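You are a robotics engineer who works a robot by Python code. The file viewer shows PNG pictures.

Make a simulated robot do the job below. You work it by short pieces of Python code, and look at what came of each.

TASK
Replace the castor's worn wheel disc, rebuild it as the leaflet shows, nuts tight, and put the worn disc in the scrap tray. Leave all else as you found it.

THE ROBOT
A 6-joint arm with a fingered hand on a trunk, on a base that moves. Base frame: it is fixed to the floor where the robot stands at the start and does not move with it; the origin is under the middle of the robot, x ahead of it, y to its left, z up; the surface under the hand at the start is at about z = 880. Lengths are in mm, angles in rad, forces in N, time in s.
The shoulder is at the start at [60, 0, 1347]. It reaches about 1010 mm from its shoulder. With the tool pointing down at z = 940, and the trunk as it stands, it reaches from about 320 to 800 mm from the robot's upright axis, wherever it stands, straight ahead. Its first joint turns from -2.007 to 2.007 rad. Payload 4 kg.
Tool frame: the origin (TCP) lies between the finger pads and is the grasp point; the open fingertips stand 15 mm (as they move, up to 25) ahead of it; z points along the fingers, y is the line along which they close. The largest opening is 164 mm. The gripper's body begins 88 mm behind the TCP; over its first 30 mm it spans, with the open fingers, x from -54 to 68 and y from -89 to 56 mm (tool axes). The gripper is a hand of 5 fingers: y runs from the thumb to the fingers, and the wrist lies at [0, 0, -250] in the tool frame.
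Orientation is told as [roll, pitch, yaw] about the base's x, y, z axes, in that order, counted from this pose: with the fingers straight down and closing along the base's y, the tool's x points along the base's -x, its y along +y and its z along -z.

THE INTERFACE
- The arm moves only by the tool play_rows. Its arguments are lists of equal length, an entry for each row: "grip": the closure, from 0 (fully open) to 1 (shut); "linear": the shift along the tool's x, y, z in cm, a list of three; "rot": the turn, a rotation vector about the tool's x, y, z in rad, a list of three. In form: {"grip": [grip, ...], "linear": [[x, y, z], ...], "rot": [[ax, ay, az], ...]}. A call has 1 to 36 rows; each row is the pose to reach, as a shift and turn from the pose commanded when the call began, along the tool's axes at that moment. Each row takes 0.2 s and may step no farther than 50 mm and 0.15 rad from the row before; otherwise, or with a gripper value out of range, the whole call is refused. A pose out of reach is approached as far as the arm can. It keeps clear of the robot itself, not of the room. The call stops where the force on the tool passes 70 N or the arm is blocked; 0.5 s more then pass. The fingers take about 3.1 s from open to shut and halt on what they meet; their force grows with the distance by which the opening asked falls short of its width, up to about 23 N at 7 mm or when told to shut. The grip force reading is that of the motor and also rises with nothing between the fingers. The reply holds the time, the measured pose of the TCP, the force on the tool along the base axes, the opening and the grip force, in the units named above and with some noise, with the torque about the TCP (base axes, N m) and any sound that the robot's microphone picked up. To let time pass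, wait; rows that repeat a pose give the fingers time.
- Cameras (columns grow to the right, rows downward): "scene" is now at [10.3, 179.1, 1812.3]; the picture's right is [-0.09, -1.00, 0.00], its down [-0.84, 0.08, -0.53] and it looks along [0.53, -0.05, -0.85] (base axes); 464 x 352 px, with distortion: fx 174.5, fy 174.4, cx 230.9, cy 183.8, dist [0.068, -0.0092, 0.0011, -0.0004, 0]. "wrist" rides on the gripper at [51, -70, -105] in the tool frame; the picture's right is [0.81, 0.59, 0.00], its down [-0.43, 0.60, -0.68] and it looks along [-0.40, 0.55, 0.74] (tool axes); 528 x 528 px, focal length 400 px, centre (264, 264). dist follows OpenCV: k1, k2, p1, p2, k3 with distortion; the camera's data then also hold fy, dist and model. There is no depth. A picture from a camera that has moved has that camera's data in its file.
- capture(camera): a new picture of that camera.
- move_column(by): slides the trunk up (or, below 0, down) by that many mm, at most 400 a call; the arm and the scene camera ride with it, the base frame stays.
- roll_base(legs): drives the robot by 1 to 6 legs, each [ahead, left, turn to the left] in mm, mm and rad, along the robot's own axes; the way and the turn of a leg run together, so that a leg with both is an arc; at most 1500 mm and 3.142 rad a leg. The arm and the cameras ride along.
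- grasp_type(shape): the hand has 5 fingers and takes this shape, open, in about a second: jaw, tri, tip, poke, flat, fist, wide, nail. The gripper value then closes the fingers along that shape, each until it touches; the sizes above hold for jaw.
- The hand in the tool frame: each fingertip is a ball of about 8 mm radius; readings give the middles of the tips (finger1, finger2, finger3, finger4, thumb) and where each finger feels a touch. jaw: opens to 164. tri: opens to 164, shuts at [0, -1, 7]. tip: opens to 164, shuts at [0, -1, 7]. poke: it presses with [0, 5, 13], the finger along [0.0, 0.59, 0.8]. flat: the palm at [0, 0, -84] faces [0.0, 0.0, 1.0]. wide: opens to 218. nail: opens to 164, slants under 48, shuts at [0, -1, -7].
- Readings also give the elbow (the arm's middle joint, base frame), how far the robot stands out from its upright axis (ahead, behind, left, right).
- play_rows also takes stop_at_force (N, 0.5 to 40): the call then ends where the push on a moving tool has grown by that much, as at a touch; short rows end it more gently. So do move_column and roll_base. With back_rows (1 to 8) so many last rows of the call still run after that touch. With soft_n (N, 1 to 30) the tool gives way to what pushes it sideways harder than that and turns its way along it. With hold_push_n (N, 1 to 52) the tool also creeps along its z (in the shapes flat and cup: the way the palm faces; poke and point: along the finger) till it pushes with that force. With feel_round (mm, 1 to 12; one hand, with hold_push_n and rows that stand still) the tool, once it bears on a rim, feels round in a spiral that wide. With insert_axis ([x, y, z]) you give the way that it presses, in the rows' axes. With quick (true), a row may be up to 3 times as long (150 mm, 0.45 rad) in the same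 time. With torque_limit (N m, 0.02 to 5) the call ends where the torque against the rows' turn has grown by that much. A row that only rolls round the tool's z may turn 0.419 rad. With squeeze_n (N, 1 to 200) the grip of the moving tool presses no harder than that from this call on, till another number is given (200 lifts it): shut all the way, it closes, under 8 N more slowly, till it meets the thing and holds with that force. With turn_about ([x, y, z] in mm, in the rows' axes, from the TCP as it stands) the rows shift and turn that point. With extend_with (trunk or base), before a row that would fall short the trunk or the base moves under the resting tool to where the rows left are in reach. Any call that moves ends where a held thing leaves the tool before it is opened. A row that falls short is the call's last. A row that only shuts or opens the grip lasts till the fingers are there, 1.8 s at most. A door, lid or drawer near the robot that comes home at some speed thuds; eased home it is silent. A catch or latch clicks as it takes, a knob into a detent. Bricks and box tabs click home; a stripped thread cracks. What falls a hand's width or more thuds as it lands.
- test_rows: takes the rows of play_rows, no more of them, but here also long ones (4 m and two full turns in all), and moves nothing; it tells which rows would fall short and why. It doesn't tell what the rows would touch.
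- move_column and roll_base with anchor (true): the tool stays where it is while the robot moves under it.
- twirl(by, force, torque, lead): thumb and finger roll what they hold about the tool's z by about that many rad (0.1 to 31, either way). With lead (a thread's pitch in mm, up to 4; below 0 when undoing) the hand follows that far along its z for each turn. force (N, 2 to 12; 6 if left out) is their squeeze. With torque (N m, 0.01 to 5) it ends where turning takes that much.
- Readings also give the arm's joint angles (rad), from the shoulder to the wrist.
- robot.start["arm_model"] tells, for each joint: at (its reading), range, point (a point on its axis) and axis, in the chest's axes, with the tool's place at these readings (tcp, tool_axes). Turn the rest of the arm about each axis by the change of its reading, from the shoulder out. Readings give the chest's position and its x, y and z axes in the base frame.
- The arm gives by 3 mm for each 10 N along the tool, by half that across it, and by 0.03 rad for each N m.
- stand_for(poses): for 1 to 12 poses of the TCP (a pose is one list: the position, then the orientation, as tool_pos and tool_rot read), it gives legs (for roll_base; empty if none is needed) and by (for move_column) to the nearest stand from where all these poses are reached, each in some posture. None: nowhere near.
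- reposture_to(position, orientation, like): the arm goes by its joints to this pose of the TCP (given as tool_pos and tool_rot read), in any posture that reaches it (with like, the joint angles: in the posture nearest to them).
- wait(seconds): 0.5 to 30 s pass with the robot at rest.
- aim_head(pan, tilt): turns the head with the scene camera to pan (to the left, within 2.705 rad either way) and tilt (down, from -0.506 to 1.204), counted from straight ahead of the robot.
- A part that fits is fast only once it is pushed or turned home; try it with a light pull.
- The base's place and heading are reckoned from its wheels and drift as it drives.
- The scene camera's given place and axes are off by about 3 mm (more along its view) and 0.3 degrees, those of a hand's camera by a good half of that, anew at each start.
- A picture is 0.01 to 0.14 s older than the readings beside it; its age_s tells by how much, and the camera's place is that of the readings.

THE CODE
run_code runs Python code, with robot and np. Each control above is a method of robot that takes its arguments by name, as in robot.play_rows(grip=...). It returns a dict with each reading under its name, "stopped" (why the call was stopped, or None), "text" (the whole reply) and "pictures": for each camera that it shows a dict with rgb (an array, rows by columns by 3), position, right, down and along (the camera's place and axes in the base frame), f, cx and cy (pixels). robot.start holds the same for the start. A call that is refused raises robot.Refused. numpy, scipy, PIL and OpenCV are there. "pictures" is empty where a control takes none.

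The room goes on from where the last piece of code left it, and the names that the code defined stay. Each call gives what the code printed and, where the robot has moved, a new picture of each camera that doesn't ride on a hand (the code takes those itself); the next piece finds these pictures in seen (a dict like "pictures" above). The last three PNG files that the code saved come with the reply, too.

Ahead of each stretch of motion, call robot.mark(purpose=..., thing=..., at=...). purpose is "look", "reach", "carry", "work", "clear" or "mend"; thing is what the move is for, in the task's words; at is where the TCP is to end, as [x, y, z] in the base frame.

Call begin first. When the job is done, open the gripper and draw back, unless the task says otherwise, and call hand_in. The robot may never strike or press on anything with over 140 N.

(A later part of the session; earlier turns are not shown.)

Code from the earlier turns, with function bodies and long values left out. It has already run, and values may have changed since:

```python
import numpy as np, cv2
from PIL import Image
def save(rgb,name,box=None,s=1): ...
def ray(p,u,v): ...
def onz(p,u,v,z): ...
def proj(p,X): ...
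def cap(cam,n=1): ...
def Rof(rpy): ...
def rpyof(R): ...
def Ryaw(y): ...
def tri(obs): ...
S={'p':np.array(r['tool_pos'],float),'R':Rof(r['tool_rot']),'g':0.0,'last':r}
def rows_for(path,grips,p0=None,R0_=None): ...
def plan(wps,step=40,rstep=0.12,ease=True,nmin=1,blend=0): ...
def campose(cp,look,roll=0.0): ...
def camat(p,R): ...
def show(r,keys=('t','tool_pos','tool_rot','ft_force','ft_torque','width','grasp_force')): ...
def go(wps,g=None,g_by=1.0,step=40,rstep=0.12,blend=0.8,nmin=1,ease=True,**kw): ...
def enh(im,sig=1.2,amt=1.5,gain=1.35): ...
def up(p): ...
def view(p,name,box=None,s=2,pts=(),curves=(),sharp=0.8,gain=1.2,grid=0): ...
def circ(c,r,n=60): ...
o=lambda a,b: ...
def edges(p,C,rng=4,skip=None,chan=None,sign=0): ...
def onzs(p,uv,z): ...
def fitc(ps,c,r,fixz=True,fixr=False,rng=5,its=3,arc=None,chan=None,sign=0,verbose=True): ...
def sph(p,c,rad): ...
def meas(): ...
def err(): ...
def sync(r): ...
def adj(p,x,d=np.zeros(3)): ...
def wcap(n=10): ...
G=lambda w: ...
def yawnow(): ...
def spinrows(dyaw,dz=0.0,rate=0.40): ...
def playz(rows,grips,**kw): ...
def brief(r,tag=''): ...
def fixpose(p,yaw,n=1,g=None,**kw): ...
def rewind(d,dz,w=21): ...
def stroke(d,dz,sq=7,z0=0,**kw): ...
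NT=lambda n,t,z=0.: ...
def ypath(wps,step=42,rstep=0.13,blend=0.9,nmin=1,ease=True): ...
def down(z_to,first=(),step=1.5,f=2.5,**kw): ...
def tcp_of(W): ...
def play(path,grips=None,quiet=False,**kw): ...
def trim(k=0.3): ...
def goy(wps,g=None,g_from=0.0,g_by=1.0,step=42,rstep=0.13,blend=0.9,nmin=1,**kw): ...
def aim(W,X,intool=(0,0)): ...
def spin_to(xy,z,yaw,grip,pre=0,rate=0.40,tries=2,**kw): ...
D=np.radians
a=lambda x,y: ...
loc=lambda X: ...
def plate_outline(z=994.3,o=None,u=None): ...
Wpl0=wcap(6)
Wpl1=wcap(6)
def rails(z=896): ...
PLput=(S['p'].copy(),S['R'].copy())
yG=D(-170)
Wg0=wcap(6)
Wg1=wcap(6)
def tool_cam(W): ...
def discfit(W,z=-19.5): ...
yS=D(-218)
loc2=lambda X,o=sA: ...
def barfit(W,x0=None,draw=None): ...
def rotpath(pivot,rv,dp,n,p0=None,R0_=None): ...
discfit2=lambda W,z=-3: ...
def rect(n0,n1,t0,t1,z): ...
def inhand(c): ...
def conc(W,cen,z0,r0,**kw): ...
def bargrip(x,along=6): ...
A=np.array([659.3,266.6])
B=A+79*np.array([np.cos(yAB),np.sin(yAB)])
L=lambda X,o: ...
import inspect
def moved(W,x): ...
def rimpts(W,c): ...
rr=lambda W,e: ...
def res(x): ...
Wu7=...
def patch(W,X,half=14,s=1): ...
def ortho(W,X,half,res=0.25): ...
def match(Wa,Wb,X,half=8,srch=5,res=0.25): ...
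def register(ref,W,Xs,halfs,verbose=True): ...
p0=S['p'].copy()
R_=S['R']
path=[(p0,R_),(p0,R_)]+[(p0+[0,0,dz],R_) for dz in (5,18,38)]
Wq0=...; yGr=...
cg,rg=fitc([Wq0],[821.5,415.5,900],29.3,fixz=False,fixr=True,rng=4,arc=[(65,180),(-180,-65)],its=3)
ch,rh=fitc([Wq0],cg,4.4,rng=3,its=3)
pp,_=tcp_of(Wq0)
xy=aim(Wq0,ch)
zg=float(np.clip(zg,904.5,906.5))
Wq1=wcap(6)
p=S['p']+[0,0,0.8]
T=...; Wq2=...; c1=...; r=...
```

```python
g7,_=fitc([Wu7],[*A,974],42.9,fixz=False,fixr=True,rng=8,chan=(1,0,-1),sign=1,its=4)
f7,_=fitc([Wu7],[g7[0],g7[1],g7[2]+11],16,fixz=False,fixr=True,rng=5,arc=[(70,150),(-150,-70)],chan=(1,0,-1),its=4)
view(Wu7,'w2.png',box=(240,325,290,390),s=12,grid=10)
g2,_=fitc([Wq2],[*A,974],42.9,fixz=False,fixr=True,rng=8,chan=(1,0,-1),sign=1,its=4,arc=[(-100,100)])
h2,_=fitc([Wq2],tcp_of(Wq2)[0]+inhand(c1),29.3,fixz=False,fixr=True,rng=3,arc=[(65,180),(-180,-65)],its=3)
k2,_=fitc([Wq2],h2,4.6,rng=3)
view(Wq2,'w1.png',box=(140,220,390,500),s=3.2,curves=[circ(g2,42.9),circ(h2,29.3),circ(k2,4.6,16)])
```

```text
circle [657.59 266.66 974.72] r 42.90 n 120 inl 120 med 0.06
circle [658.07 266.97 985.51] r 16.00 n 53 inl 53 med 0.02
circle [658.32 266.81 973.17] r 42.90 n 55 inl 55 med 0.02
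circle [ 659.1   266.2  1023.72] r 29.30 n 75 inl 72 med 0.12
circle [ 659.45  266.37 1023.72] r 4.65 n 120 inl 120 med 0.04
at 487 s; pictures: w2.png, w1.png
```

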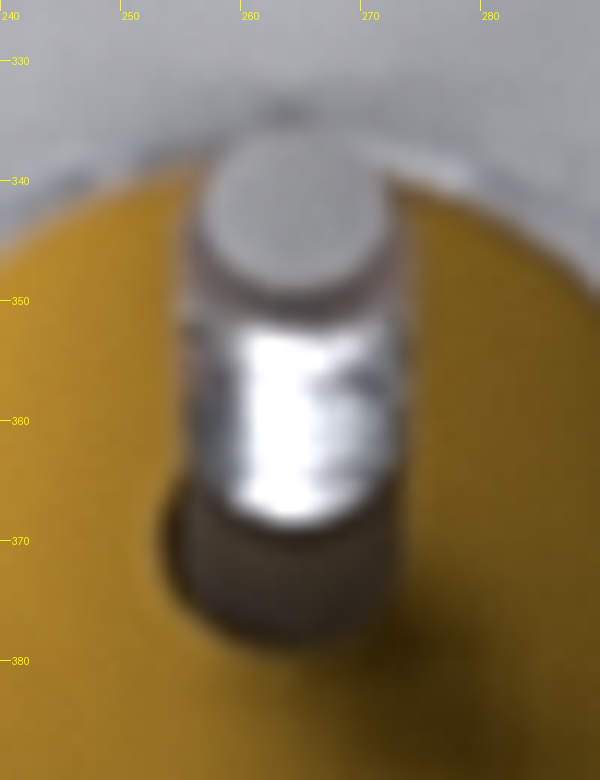

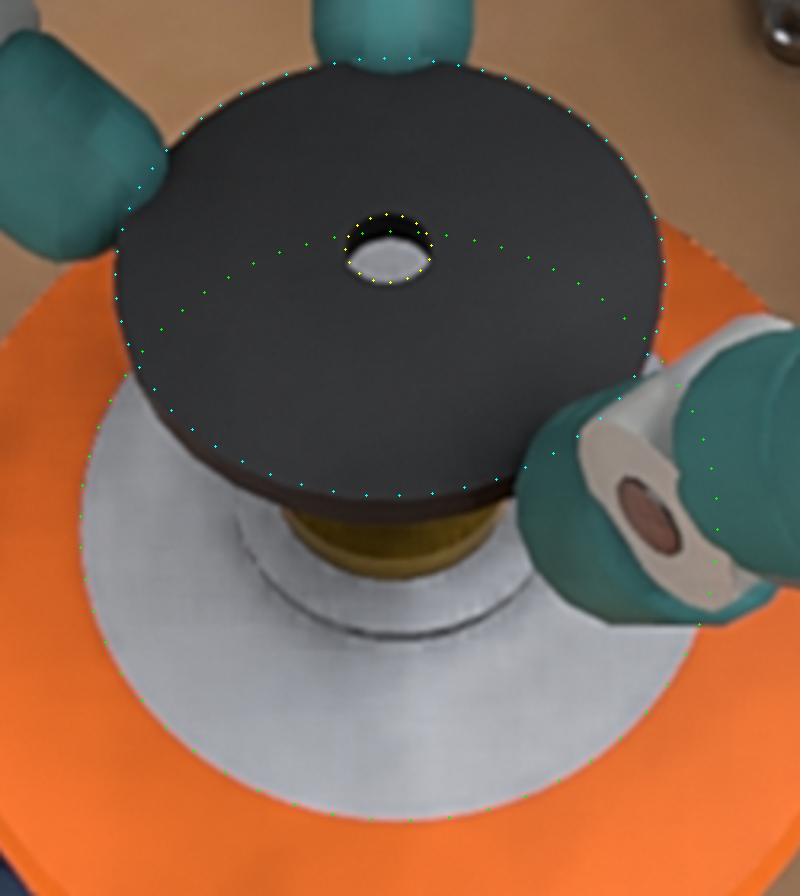

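```python
xy=S['p'][:2]+[-0.9,0.55]
r=play([(np.array([*xy,z]),S['R']) for z in (1026,1021,1018,1016.2,1014.7,1013.2,1011,1007,1003,999.5,997.2,995.8,994.6,993.6,992.8)],stop_at_force=2.5)
Wq3=wcap(8);view(Wq3,'w1.png',s=1.6,grid=50);print(tcp_of(Wq3)[0])
g3,_=fitc([Wq3],[*A,974],42.9,fixz=False,fixr=True,rng=8,chan=(1,0,-1),sign=1,its=4,arc=[(-100,100)])
h3,_=fitc([Wq3],tcp_of(Wq3)[0]+inhand(c1),29.3,fixz=False,fixr=True,rng=3,arc=[(65,180),(-180,-65)],its=3)
print(h3-g3)
g0,_=fitc([Wg0],[*A,974],42.9,fixz=False,fixr=True,rng=8,chan=(1,0,-1),sign=1,its=4,arc=[(-100,100)])
h0,_=fitc([Wg0],[*A,989],29.3,fixz=False,fixr=True,rng=6,arc=[(65,180),(-180,-65)],its=4)
print('as found',h0-g0)
```

```text
cmd [ 659.9   267.15 1003.1 ] t 490.1 p [657.7, 267.4, 1003.1] rot [0.004, -0.006, -2.967] F [0.4, -0.7, 0.7] T [0.01, -0.04, 0.0] w 53.1 gf 7.6 stopped in row 11: the force on the tool changed by as much as was asked; the commanded pose now lies on the row's line, as far along as the tool got ['touch: [-, [18.1, 22.1, 6.1], [-16.0, 21.6, 6.7], -, [-0.4, -29.4, 5.7]]']
[ 657.76  265.59 1003.2 ]
circle [658.22 266.06 974.68] r 42.90 n 48 inl 48 med 0.02
circle [658.48 266.71 999.11] r 29.30 n 72 inl 68 med 0.09
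[ 0.27  0.64 24.44]
circle [658.51 266.42 975.4 ] r 42.90 n 50 inl 50 med 0.03
circle [659.02 266.54 991.09] r 29.30 n 72 inl 68 med 0.07
as found [ 0.51  0.13 15.7 ]
at 490 s; pictures: scene, w1.png
```

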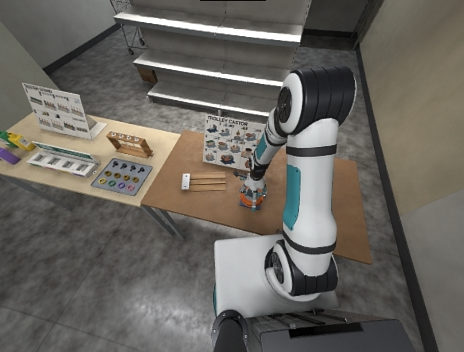

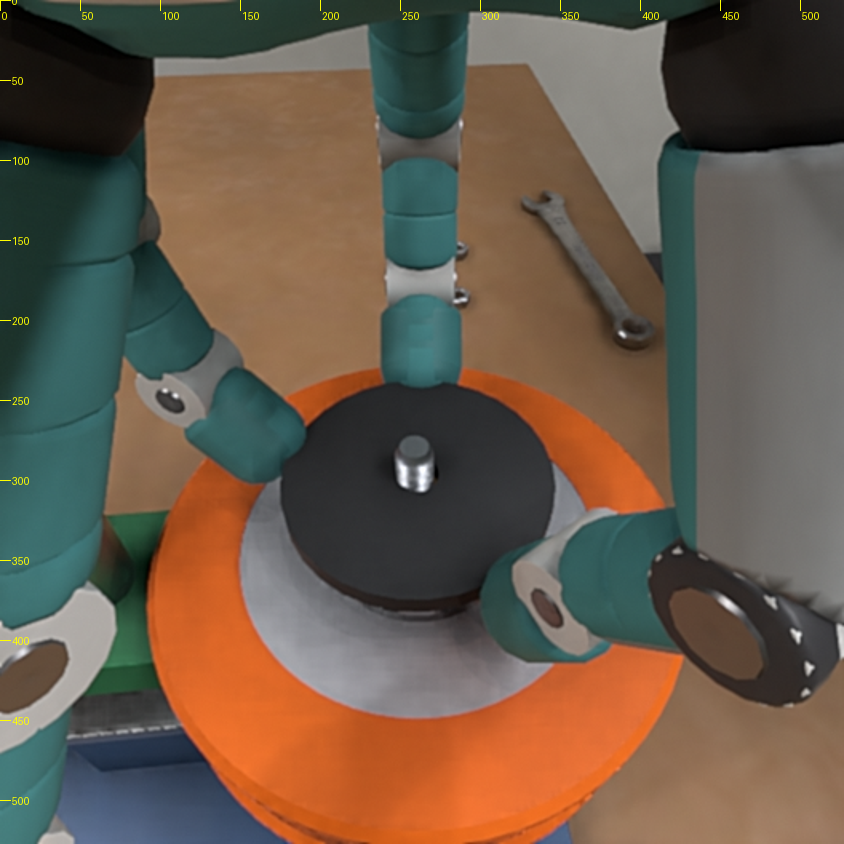

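```python
xy=S['p'][:2]+[0.5,-0.3]
r=play([(np.array([*xy,z]),S['R']) for z in (1002.5,1000.5,998.5,996.8,995.4,994.2,993.2,992.4)],stop_at_force=4)
Wq3=wcap(8);view(Wq3,'w1.png',s=1.6,grid=50);print(tcp_of(Wq3)[0])
g3,_=fitc([Wq3],[*A,974],42.9,fixz=False,fixr=True,rng=8,chan=(1,0,-1),sign=1,its=4,arc=[(-100,100)])
h3,_=fitc([Wq3],tcp_of(Wq3)[0]+inhand(c1),29.3,fixz=False,fixr=True,rng=3,arc=[(65,180),(-180,-65)],its=3)
print(h3-g3)
```

```text
cmd [ 659.9   267.15 1003.1 ] t 491.4 p [658.4, 268.8, 1003.7] rot [0.004, -0.006, -2.967] F [0.6, 0.0, 1.7] T [0.02, -0.03, 0.04] w 53.8 gf 8.3 stopped in row 4: the force on the tool changed by as much as was asked; the commanded pose now lies on the row's line, as far along as the tool got ['touch: [-, [18.3, 22.7, 6.1], [-16.2, 22.3, 7.2], -, [-1.5, -28.9, 6.4]]']
[ 658.11  266.09 1002.64]
circle [658.48 266.48 974.63] r 42.90 n 49 inl 48 med 0.03
circle [658.92 267.01 999.14] r 29.30 n 72 inl 70 med 0.06
[ 0.44  0.53 24.51]
at 491 s; pictures: scene, w1.png
```

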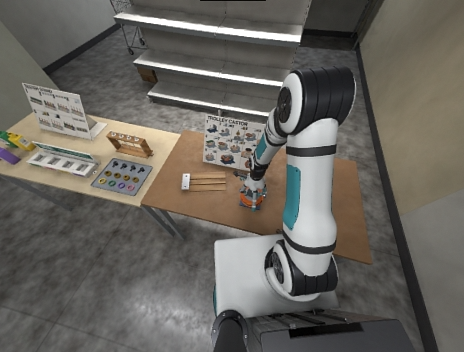

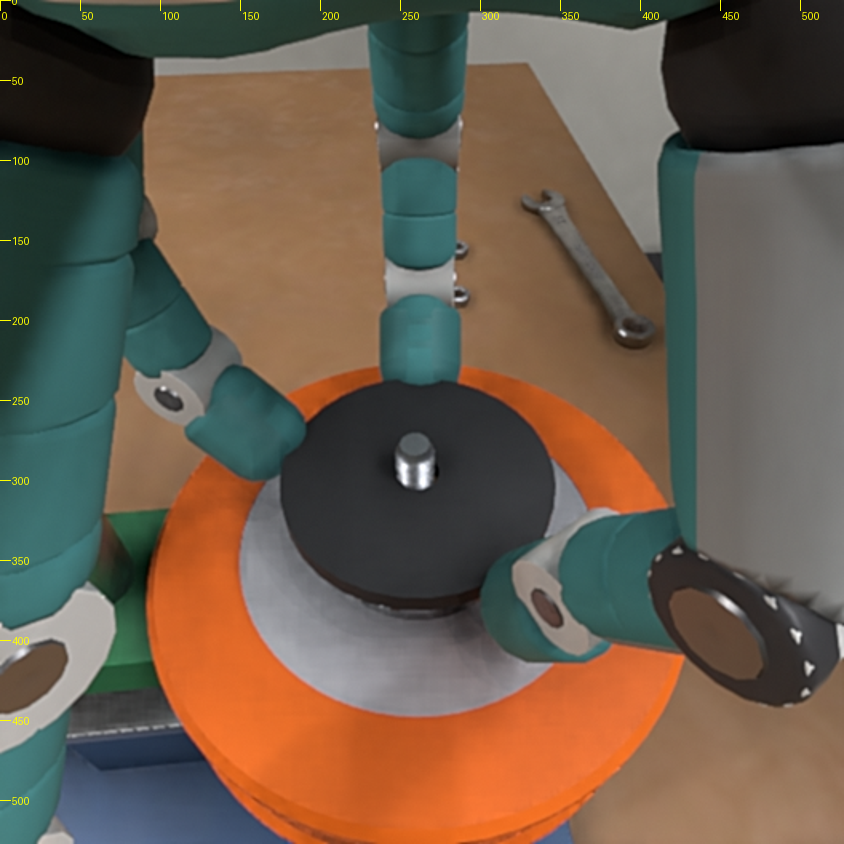

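```python
view(Wq3,'w1.png',box=(235,262,285,318),s=14,grid=10,gain=2.2)
view(Wg0,'w2.png',box=(235,250,285,312),s=14,grid=10,gain=2.2)
print(S['p'])
```

```text
[ 659.9   267.15 1003.1 ]
at 491 s; pictures: w1.png, w2.png
```

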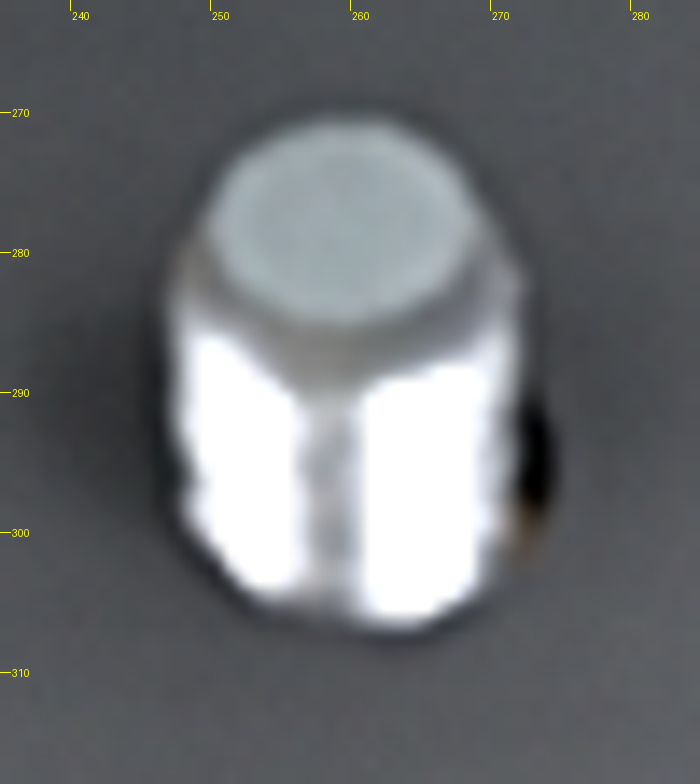

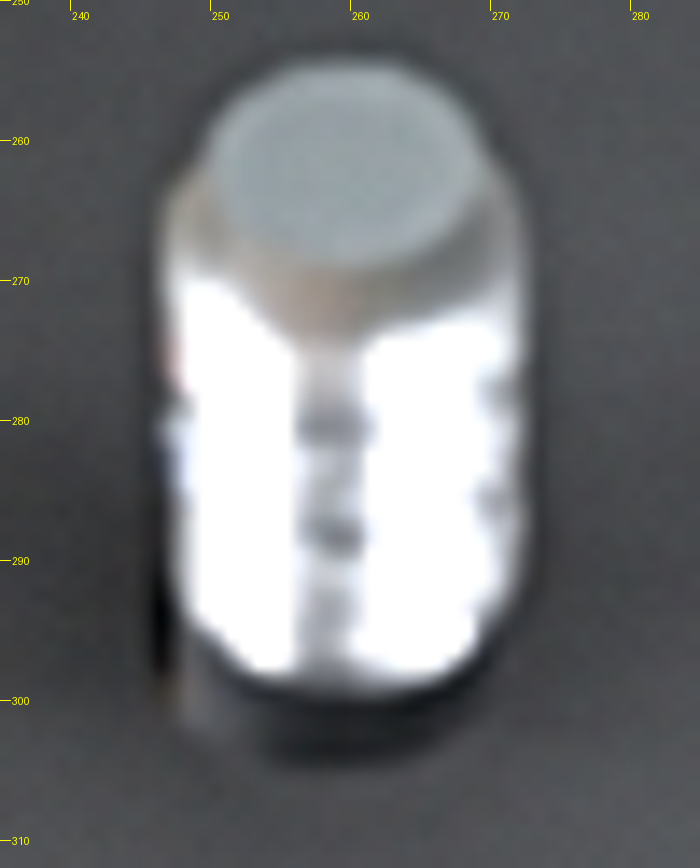

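```python
xy=S['p'][:2]+[0.45,-0.55]
r=play([(np.array([*xy,z]),S['R']) for z in (1004.0,1003.8,1002.3,1000.5,998.5,996.8,995.4,994.2,993.2,992.4)],stop_at_force=4)
Wq3=wcap(8);view(Wq3,'w1.png',s=1.6,grid=50);print(tcp_of(Wq3)[0])
g3,_=fitc([Wq3],[*A,974],42.9,fixz=False,fixr=True,rng=8,chan=(1,0,-1),sign=1,its=4,arc=[(-100,100)])
h3,_=fitc([Wq3],tcp_of(Wq3)[0]+inhand(c1),29.3,fixz=False,fixr=True,rng=3,arc=[(65,180),(-180,-65)],its=3)
print(h3-g3);view(Wq3,'w2.png',box=(235,250,285,318),s=12,grid=10,gain=2.2)
```

```text
cmd [660.35 266.6  994.6 ] t 494.1 p [658.5, 267.0, 994.6] rot [0.005, -0.007, -2.965] F [0.8, 0.3, 0.6] T [0.05, -0.04, -0.02] w 53.8 gf 8.2 stopped in row 10: the force on the tool changed by as much as was asked; the commanded pose now lies on the row's line, as far along as the tool got ['touch: [-, [18.2, 22.2, 6.1], [-16.8, 23.2, 7.2], -, [-1.0, -27.8, 6.0]]']
[658.06 267.33 994.34]
circle [658.27 268.06 975.49] r 42.90 n 48 inl 48 med 0.03
circle [658.92 268.33 990.98] r 29.30 n 70 inl 68 med 0.08
[ 0.65  0.27 15.49]
at 494 s; pictures: scene, w1.png, w2.png
```

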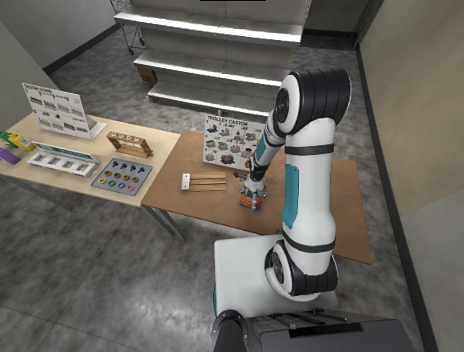

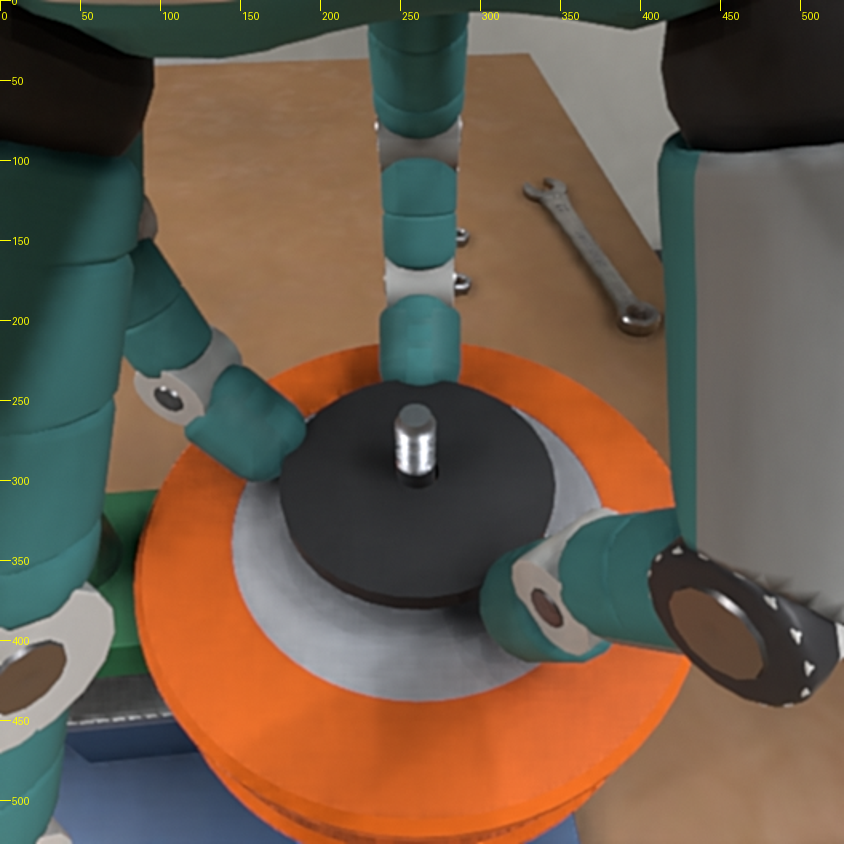

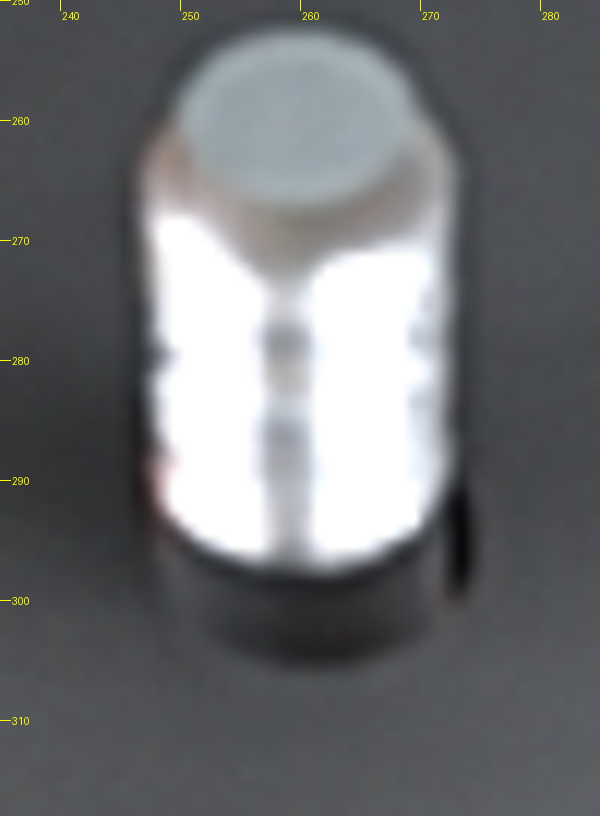

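```python
robot.mark(purpose='clear',thing='guard',at=[660.3,266.6,1045])
p0=S['p'].copy();R_=S['R']
path=[(p0,R_),(p0,R_)]+[(p0+[0,0,dz],R_) for dz in (5,18,38)]
r=play(path,[G(70)]*len(path))
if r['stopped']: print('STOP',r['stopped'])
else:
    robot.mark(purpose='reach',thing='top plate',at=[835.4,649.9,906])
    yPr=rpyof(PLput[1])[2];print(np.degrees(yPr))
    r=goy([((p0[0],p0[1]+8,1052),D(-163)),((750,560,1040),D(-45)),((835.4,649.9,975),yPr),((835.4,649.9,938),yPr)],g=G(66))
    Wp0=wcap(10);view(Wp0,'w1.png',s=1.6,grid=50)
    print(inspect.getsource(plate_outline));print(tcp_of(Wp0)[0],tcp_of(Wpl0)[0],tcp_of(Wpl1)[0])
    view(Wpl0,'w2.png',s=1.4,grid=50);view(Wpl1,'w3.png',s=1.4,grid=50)
```

```text
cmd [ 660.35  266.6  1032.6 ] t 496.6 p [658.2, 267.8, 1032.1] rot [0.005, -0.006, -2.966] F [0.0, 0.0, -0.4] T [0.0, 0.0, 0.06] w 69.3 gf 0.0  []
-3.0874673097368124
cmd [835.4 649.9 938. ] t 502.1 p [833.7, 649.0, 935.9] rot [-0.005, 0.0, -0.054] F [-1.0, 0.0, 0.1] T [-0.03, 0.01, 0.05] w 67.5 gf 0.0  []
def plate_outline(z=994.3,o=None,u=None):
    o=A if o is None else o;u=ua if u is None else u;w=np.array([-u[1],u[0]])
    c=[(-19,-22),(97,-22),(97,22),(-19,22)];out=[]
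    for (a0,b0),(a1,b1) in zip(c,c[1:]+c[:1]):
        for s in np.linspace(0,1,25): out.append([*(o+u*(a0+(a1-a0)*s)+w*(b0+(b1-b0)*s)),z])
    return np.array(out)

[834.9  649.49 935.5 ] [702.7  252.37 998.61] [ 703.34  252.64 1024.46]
at 502 s; pictures: scene, w1.png, w2.png, w3.png
```

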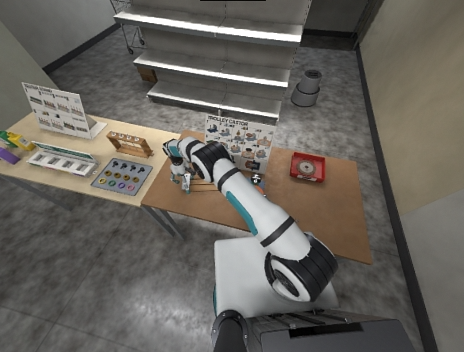

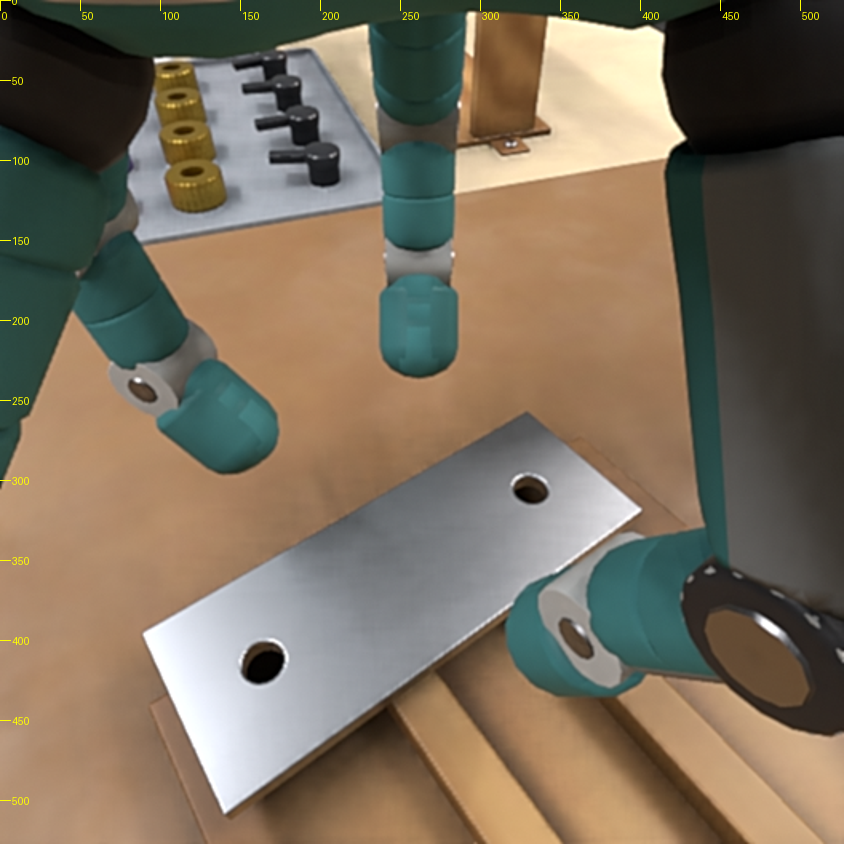

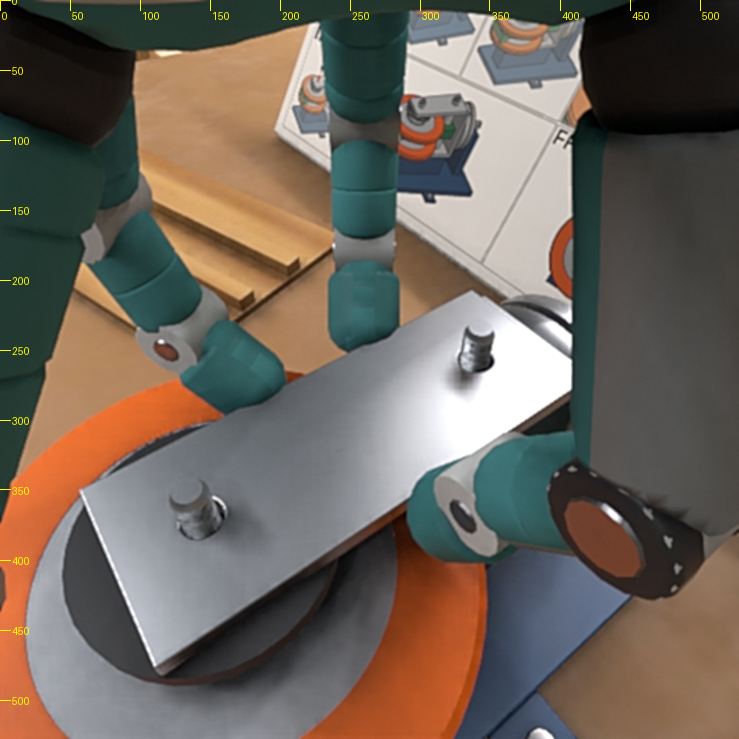

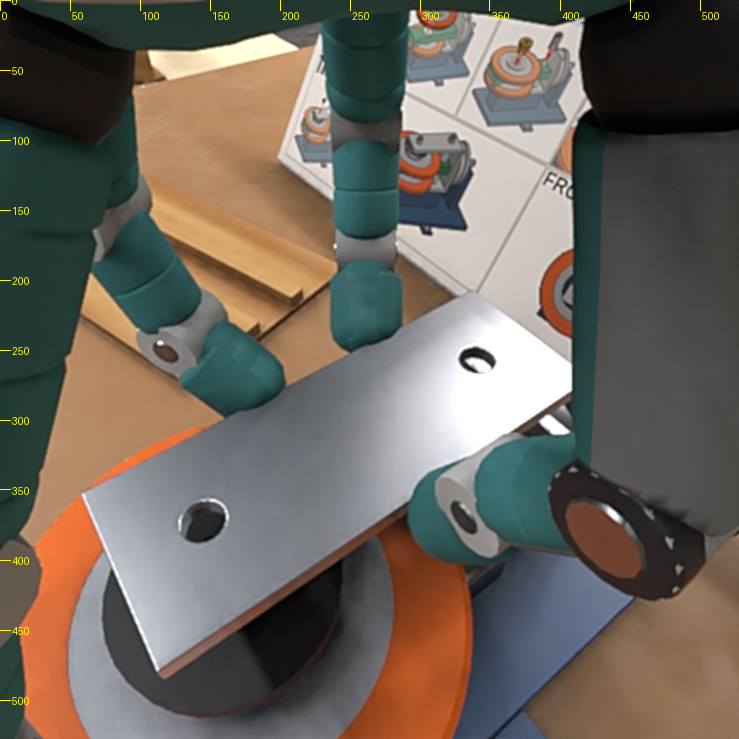

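```python
for z in (899,900,901):
    ha=onz(Wp0,263.5/1.6,661/1.6,z);hb=onz(Wp0,530/1.6,489/1.6,z)
    C=[onz(Wp0,u/1.6,v/1.6,z) for u,v in((143,634),(527,412),(642,509),(226,813))]
    print(z,ha,hb,np.linalg.norm(ha-hb),[round(np.linalg.norm(C[i]-C[(i+1)%4]),1) for i in range(4)],np.degrees(np.arctan2(*(hb-ha)[[1,0]])))
T=tool_cam(Wpl0)
for z in (-4,-5,-6):
    ha_=onz(T,201/1.4,517/1.4,z);hb_=onz(T,477/1.4,360/1.4,z)
    C=[onz(T,u/1.4,v/1.4,z) for u,v in((80,491),(474,291),(160,671))]
    print(z,ha_,hb_,np.linalg.norm(ha_-hb_),np.linalg.norm(C[0]-C[1]),np.linalg.norm(C[0]-C[2]))
```

```text
899 [789.71 649.08 899.  ] [870.16 644.97 899.  ] 80.55977494779049 [np.float64(119.0), np.float64(44.4), np.float64(119.6), np.float64(44.5)] -2.9260997668161015
900 [789.65 648.61 900.  ] [869.53 644.53 900.  ] 79.99254656352085 [np.float64(118.2), np.float64(44.1), np.float64(118.7), np.float64(44.2)] -2.9260997668161393
901 [789.59 648.15 901.  ] [868.91 644.09 901.  ] 79.42531817925119 [np.float64(117.4), np.float64(43.8), np.float64(117.9), np.float64(43.9)] -2.9260997668160957
-4 [-45.34  -2.48  -4.  ] [33.99 -3.24 -4.  ] 79.33460542213228 117.49123170777379 44.968139791868374
-5 [-45.3   -1.86  -5.  ] [34.76 -2.62 -5.  ] 80.06231375727468 118.56893730881583 45.380616667101734
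-6 [-45.26  -1.23  -6.  ] [35.53 -2.01 -6.  ] 80.79002209241709 119.64664290985793 45.793093542335065
at 502 s; pictures: none, as the robot has not moved
```

```python
xy=S['p'][:2]+[0.1,-1.0]
r=play([(np.array([*xy,z]),S['R']) for z in (934,928,922,916,911,908.5,907.6)],G(62),stop_at_force=3)
Wp1=wcap(6);view(Wp1,'w1.png',s=1.4,grid=50)
```

```text
cmd [835.5 648.9 907.6] t 503.8 p [833.6, 649.5, 905.5] rot [-0.004, 0.001, -0.056] F [-0.5, 0.4, 0.2] T [-0.01, 0.01, -0.03] w 61.6 gf 0.0  []
at 504 s; pictures: scene, w1.png
```

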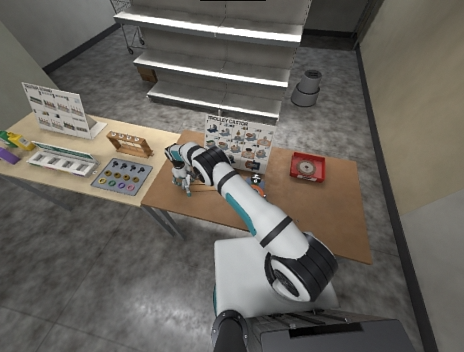

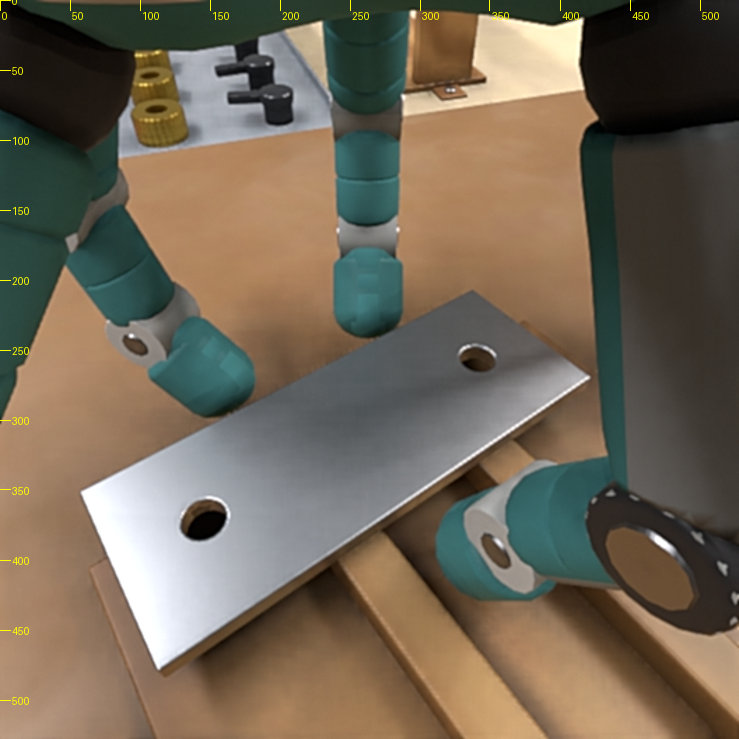

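```python
r=play([(S['p'],S['R'])]*3,1.0,squeeze_n=12)
print(r['text'].split('\n')[9:11])
if not r['stopped'] and 35<r['width']<55:
    robot.mark(purpose='carry',thing='top plate',at=[703,253,999])
    p=S['p'];yPc=rpyof(tcp_of(Wpl1)[1])[2];print(np.degrees(yPc))
    r=goy([((p[0],p[1],950),yPr),((760,560,1030),D(-8)),((712,300,1048),yPc),((704.5,253,1026),yPc)],step=38)
    Wp2=wcap(12);view(Wp2,'w1.png',s=1.4,grid=50);print(tcp_of(Wp2)[0])
```

```text
cmd [835.5 648.9 907.6] t 506.5 p [833.8, 649.3, 905.3] rot [-0.004, 0.001, -0.056] F [0.5, 1.0, -1.4] T [-0.01, 0.0, -0.03] w 45.2 gf 11.9  ['touch: [-, [17.2, 18.1, 5.7], [-15.2, 18.3, 5.3], -, [-0.6, -26.8, 6.7]]']
['fingertips: [[89.5, -28.3, 4.2], [17.2, 23.6, 5.8], [-16.2, 23.5, 6.8], [-97.0, -32.3, 2.6], [0.0, -31.3, 5.7]]', 'touch: [-, [17.2, 18.1, 5.7], [-15.2, 18.3, 5.3], -, [-0.6, -26.8, 6.7]]']
-20.650205348636256
cmd [ 704.5  253.  1026. ] t 510.6 p [702.0, 253.7, 1024.9] rot [0.0, -0.001, -0.356] F [0.6, -0.1, -2.1] T [0.0, -0.06, 0.02] w 45.1 gf 12.1  ['touch: [-, [16.7, 16.2, 5.4], [-17.6, 18.5, 7.5], -, [0.2, -26.9, 6.2]]']
[ 702.96  252.87 1024.74]
at 511 s; pictures: scene, w1.png
```

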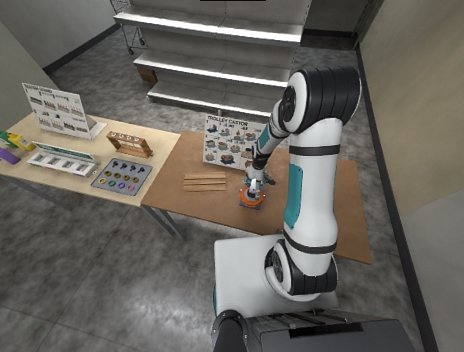

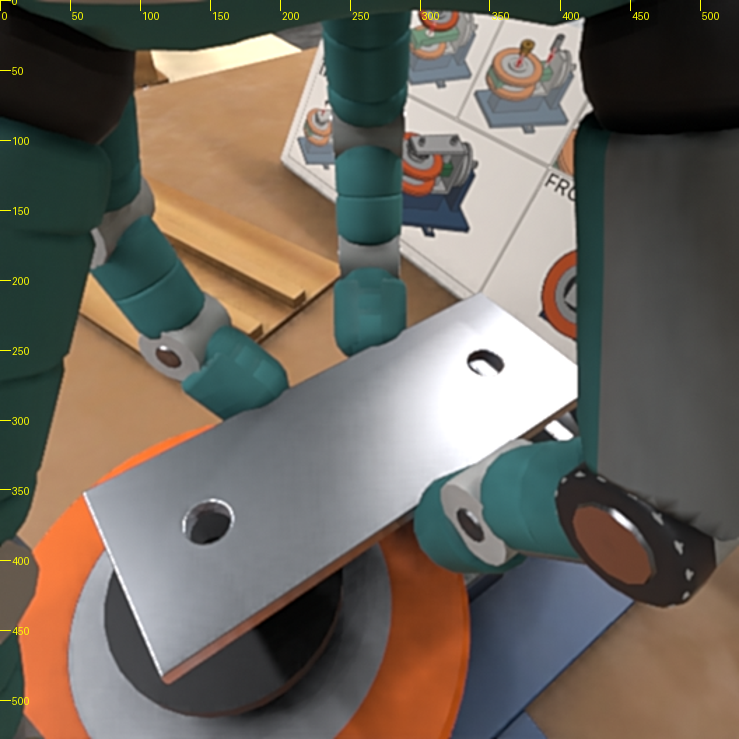

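```python
Xs=[onz(Wpl1,300/1.4,295/1.4,896),onz(Wpl1,258/1.4,330/1.4,896),onz(Wpl1,560/1.4,428/1.4,993),onz(Wpl1,527/1.4,712/1.4,888),onz(Wpl1,150/1.4,72/1.4,880),onz(Wpl1,485/1.4,585/1.4,925)]
Wp2r=register(Wpl1,Wp2,Xs,[14,10,3,10,20,8])
def holes(W,g):
    p,R=tcp_of(W);out=[]
    for (u,v) in g:
        c=onz(W,u/1.4,v/1.4,p[2]-4.2);c,r=fitc([W],c,5,rng=3,its=3,verbose=False);out.append((c,r))
    return out
for Wx,g,nm in((Wpl1,[(203,521),(477,360)],'off'),(Wp2r,[(208,522),(485,362)],'now')):
    h=holes(Wx,g);print(nm,h,np.linalg.norm(h[0][0]-h[1][0]),tcp_of(Wx)[0])
    fitc([Wx],[*A,974.6],42.9,fixz=False,fixr=True,rng=6,chan=(1,0,-1),sign=1,its=4,arc=[(-100,100)])
    fitc([Wx],[*A,986.5],29.3,fixz=True,fixr=True,rng=5,its=4,arc=[(-70,70)])
Wx=Wpl0
print('on studs',onz(Wx,188/1.4,490/1.4,1006),onz(Wx,481/1.4,329/1.4,1006),tcp_of(Wx)[0],holes(Wx,[(201,517),(477,360)]))
fitc([Wx],[*A,974.6],42.9,fixz=False,fixr=True,rng=6,chan=(1,0,-1),sign=1,its=4,arc=[(-100,100)])
fitc([Wx],[*A,986.5],29.3,fixz=True,fixr=True,rng=5,its=4,arc=[(-70,70)])
view(Wp2,'w1.png',box=(300,200,430,330),s=6,grid=10,gain=0.9);view(Wpl1,'w2.png',box=(300,200,430,330),s=6,grid=10,gain=0.9)
```

```text
[840.  395.1 896. ] q 1.00 [-0.55 -0.66]
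[800.2 396.  896. ] q 0.99 [-0.94 -0.61]
[748.2 212.4 993. ] q 0.99 [-1.2  -1.34]
[704.1 181.  888. ] q 0.99 [ 0.14 -0.12]
[1074.1  803.8  880. ] q 0.99 [-0.03  0.57]
[722.5 213.4 925. ] q 0.93 [-2.04  0.51]
shift [0.6  1.36 0.87] rot [-2.94 -0.07 -0.21] res [-0.1  0.3  0.3  0.1 -1.  -0.2 -0.   2.4 -0.  -0.3  3.2 -0.3]
off [(array([ 659.51,  265.15, 1020.26]), np.float64(4.725522090922868)), (array([ 734.2 ,  237.48, 1020.26]), np.float64(4.864716350238692))] 79.65416833838515 [ 703.34  252.64 1024.46]
circle [659.11 266.01 974.99] r 42.90 n 33 inl 33 med 0.01
circle [658.96 266.66 986.5 ] r 29.30 n 41 inl 41 med 0.20
now [(array([ 660.09,  265.29, 1021.28]), np.float64(4.847899242682351)), (array([ 734.7 ,  236.58, 1021.28]), np.float64(4.942926932337303))] 79.95045535699595 [ 703.57  253.91 1025.48]
circle [659.32 267.91 975.11] r 42.90 n 32 inl 32 med 0.01
circle [659.2  266.85 986.5 ] r 29.30 n 42 inl 42 med 0.08
on studs [ 659.22  265.88 1006.  ] [ 733.21  237.96 1006.  ] [702.7  252.37 998.61] [(array([659.14, 265.59, 994.41]), np.float64(4.869230005499144)), (array([733.8 , 237.79, 994.41]), np.float64(4.927091990900238))]
circle [659.06 266.09 973.77] r 42.90 n 35 inl 35 med 0.03
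circle [658.9  266.62 986.5 ] r 29.30 n 34 inl 34 med 0.14
at 511 s; pictures: w1.png, w2.png
```

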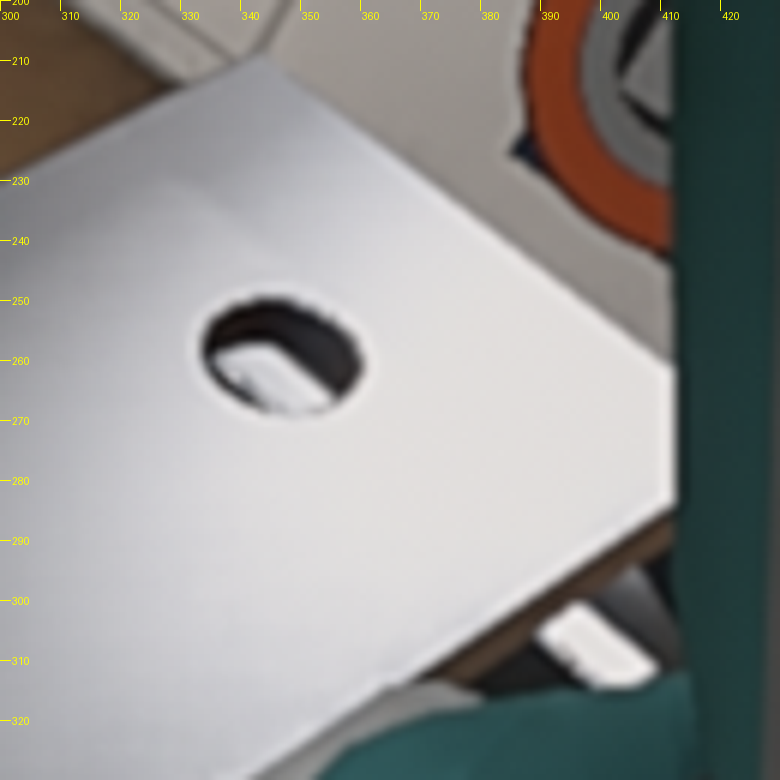

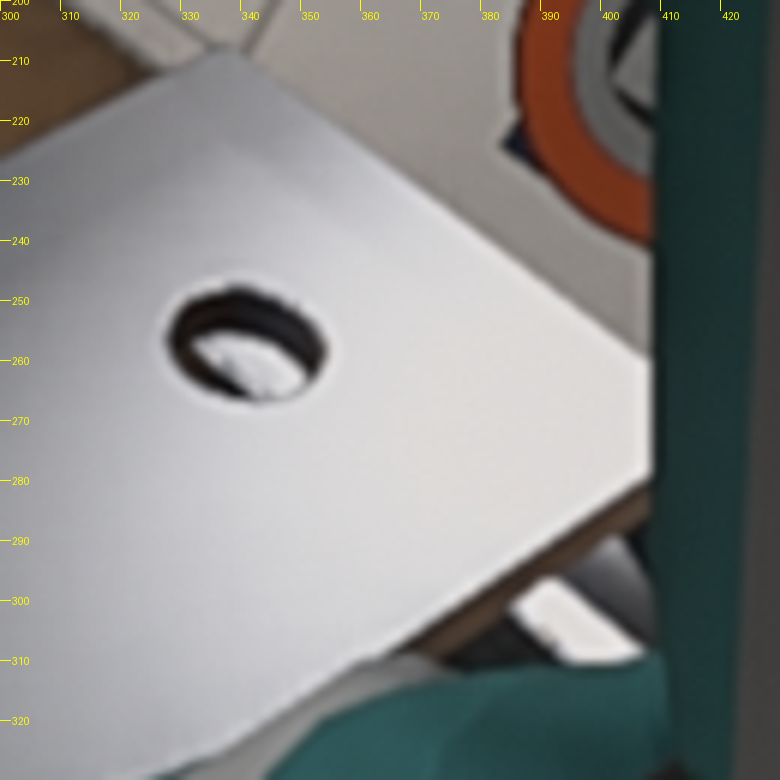

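```python
xy=S['p'][:2]+[-0.8,1.15];Rn=Ryaw(yPc+0.011)
r=play([(np.array([*xy,z]),Rn) for z in (1023,1019.5,1017,1015.3,1013.8,1012.3,1010.5,1008,1005.5,1003.5,1002,1000.7,999.5,998.5,997.6)],stop_at_force=3.5)
Wp3=wcap(10);view(Wp3,'w1.png',s=1.6,grid=50,gain=1.0);print(tcp_of(Wp3)[0],r['text'].split('\n')[9:11])
```

```text
cmd [ 703.7   254.15 1000.5 ] t 513.8 p [701.9, 254.8, 1000.5] rot [-0.002, 0.002, -0.349] F [-1.0, 0.3, 0.6] T [0.01, 0.03, -0.02] w 44.9 gf 11.8 stopped in row 13: the force on the tool changed by as much as was asked; the commanded pose now lies on the row's line, as far along as the tool got ['touch: [-, [18.1, 18.4, 5.7], [-18.1, 17.2, 7.5], -, [0.1, -26.5, 5.7]]']
[703.66 255.16 999.93] ['touch: [-, [18.1, 18.4, 5.7], [-18.1, 17.2, 7.5], -, [0.1, -26.5, 5.7]]', 'joint angles: [-0.003, 0.641, 0.0, 2.091, 0.0, 0.412, -1.222]']
at 514 s; pictures: scene, w1.png
```

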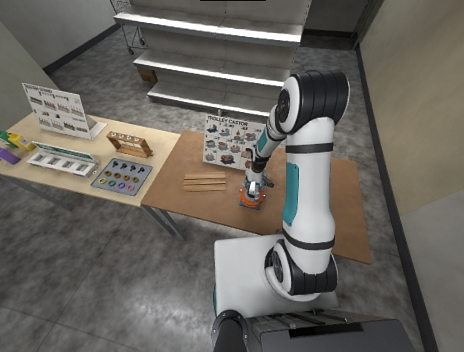

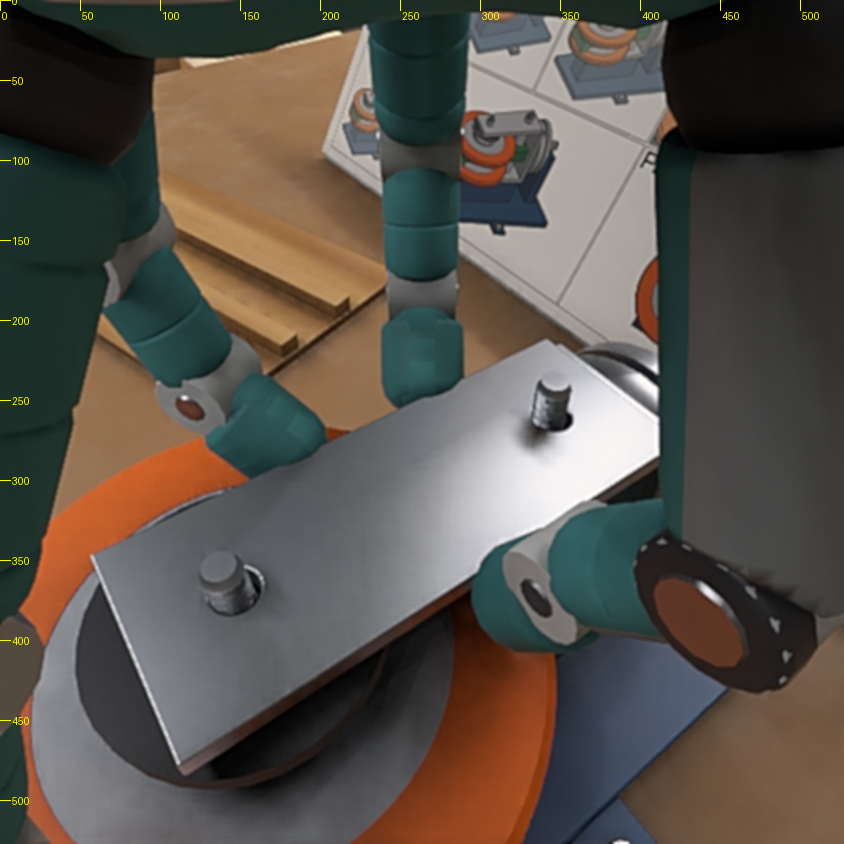

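```python
def side(Ws,box,s,name,**kw):
    ims=[]
    for Wx in Ws:
        view(Wx,'/tmp/t_.png',box=box,s=s,**kw);ims.append(Image.open('/tmp/t_.png').copy())
    im=Image.new('RGB',(sum(i.width for i in ims),ims[0].height));x=0
    for i in ims: im.paste(i,(x,0));x+=i.width
    im.save(name)
side([Wpl0,Wp3],(110,330,180,400),7,'w1.png',grid=10,gain=1.3)
side([Wpl0,Wp3],(315,200,415,290),5,'w2.png',grid=10,gain=0.9)
side([Wpl0,Wp3],(30,330,260,510),2.5,'w3.png',grid=20,gain=1.6)
print(holes(Wp3,[(146.3*1.4,367.5*1.4),(345*1.4,261*1.4)]))
fitc([Wp3],[*A,974.6],42.9,fixz=False,fixr=True,rng=6,chan=(1,0,-1),sign=1,its=4,arc=[(-100,100)])
print(onz(Wp3,138.75,354.4,1006),onz(Wp3,346.9,238.8,1006))
```

```text
[(array([660.7 , 267.18, 995.73]), np.float64(4.713908585339299)), (array([734.16, 238.36, 995.73]), np.float64(4.916919486844958))]
circle [659.46 268.25 974.31] r 42.90 n 33 inl 33 med 0.02
[ 660.18  267.07 1006.  ] [ 734.44  239.55 1006.  ]
at 514 s; pictures: w2.png, t_.png, w3.png
```

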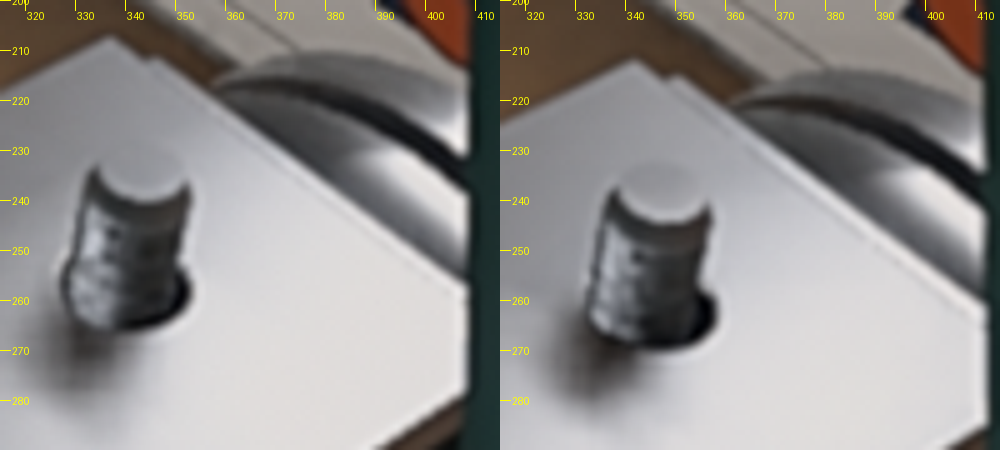

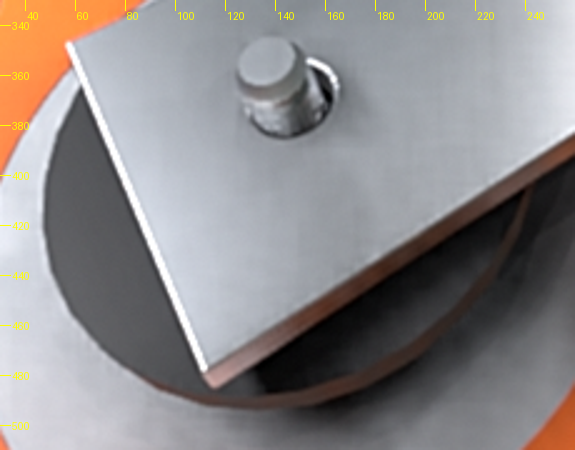

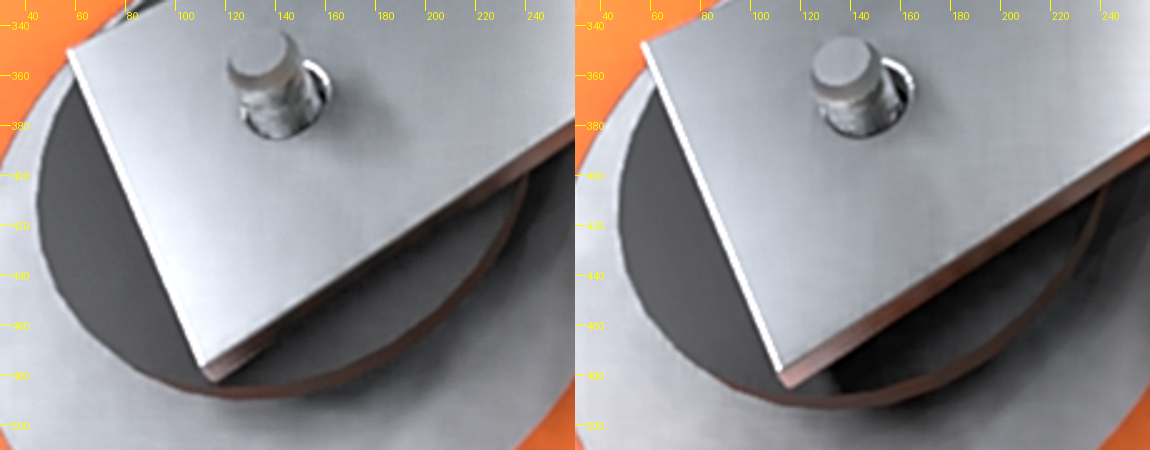

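```python
robot.mark(purpose='work',thing='top plate',at=[703.7,254.1,998])
xy=S['p'][:2]+[-0.2,0.15]
r=play([(np.array([*xy,z]),S['R']) for z in (999.6,998.8,998.0,997.3,997.3)],stop_at_force=9)
Wp4=wcap(10);print(tcp_of(Wp4)[0],r['text'].split('\n')[9:10])
side([Wpl0,Wp4],(30,330,260,510),2.5,'w3.png',grid=20,gain=1.6)
side([Wpl0,Wp4],(315,200,415,290),5,'w2.png',grid=10,gain=0.9)
```

```text
cmd [703.5 254.3 997.3] t 515.0 p [702.4, 254.4, 1000.4] rot [-0.004, -0.001, -0.345] F [-1.5, 0.0, 7.8] T [-0.02, 0.03, -0.04] w 44.7 gf 11.8  ['touch: [-, [17.7, 17.9, 7.1], [-17.7, 17.1, 7.2], -, [0.1, -26.2, 5.6]]']
[ 703.23  254.45 1000.28] ['touch: [-, [17.7, 17.9, 7.1], [-17.7, 17.1, 7.2], -, [0.1, -26.2, 5.6]]']
at 515 s; pictures: scene, w3.png, t_.png, w2.png
```

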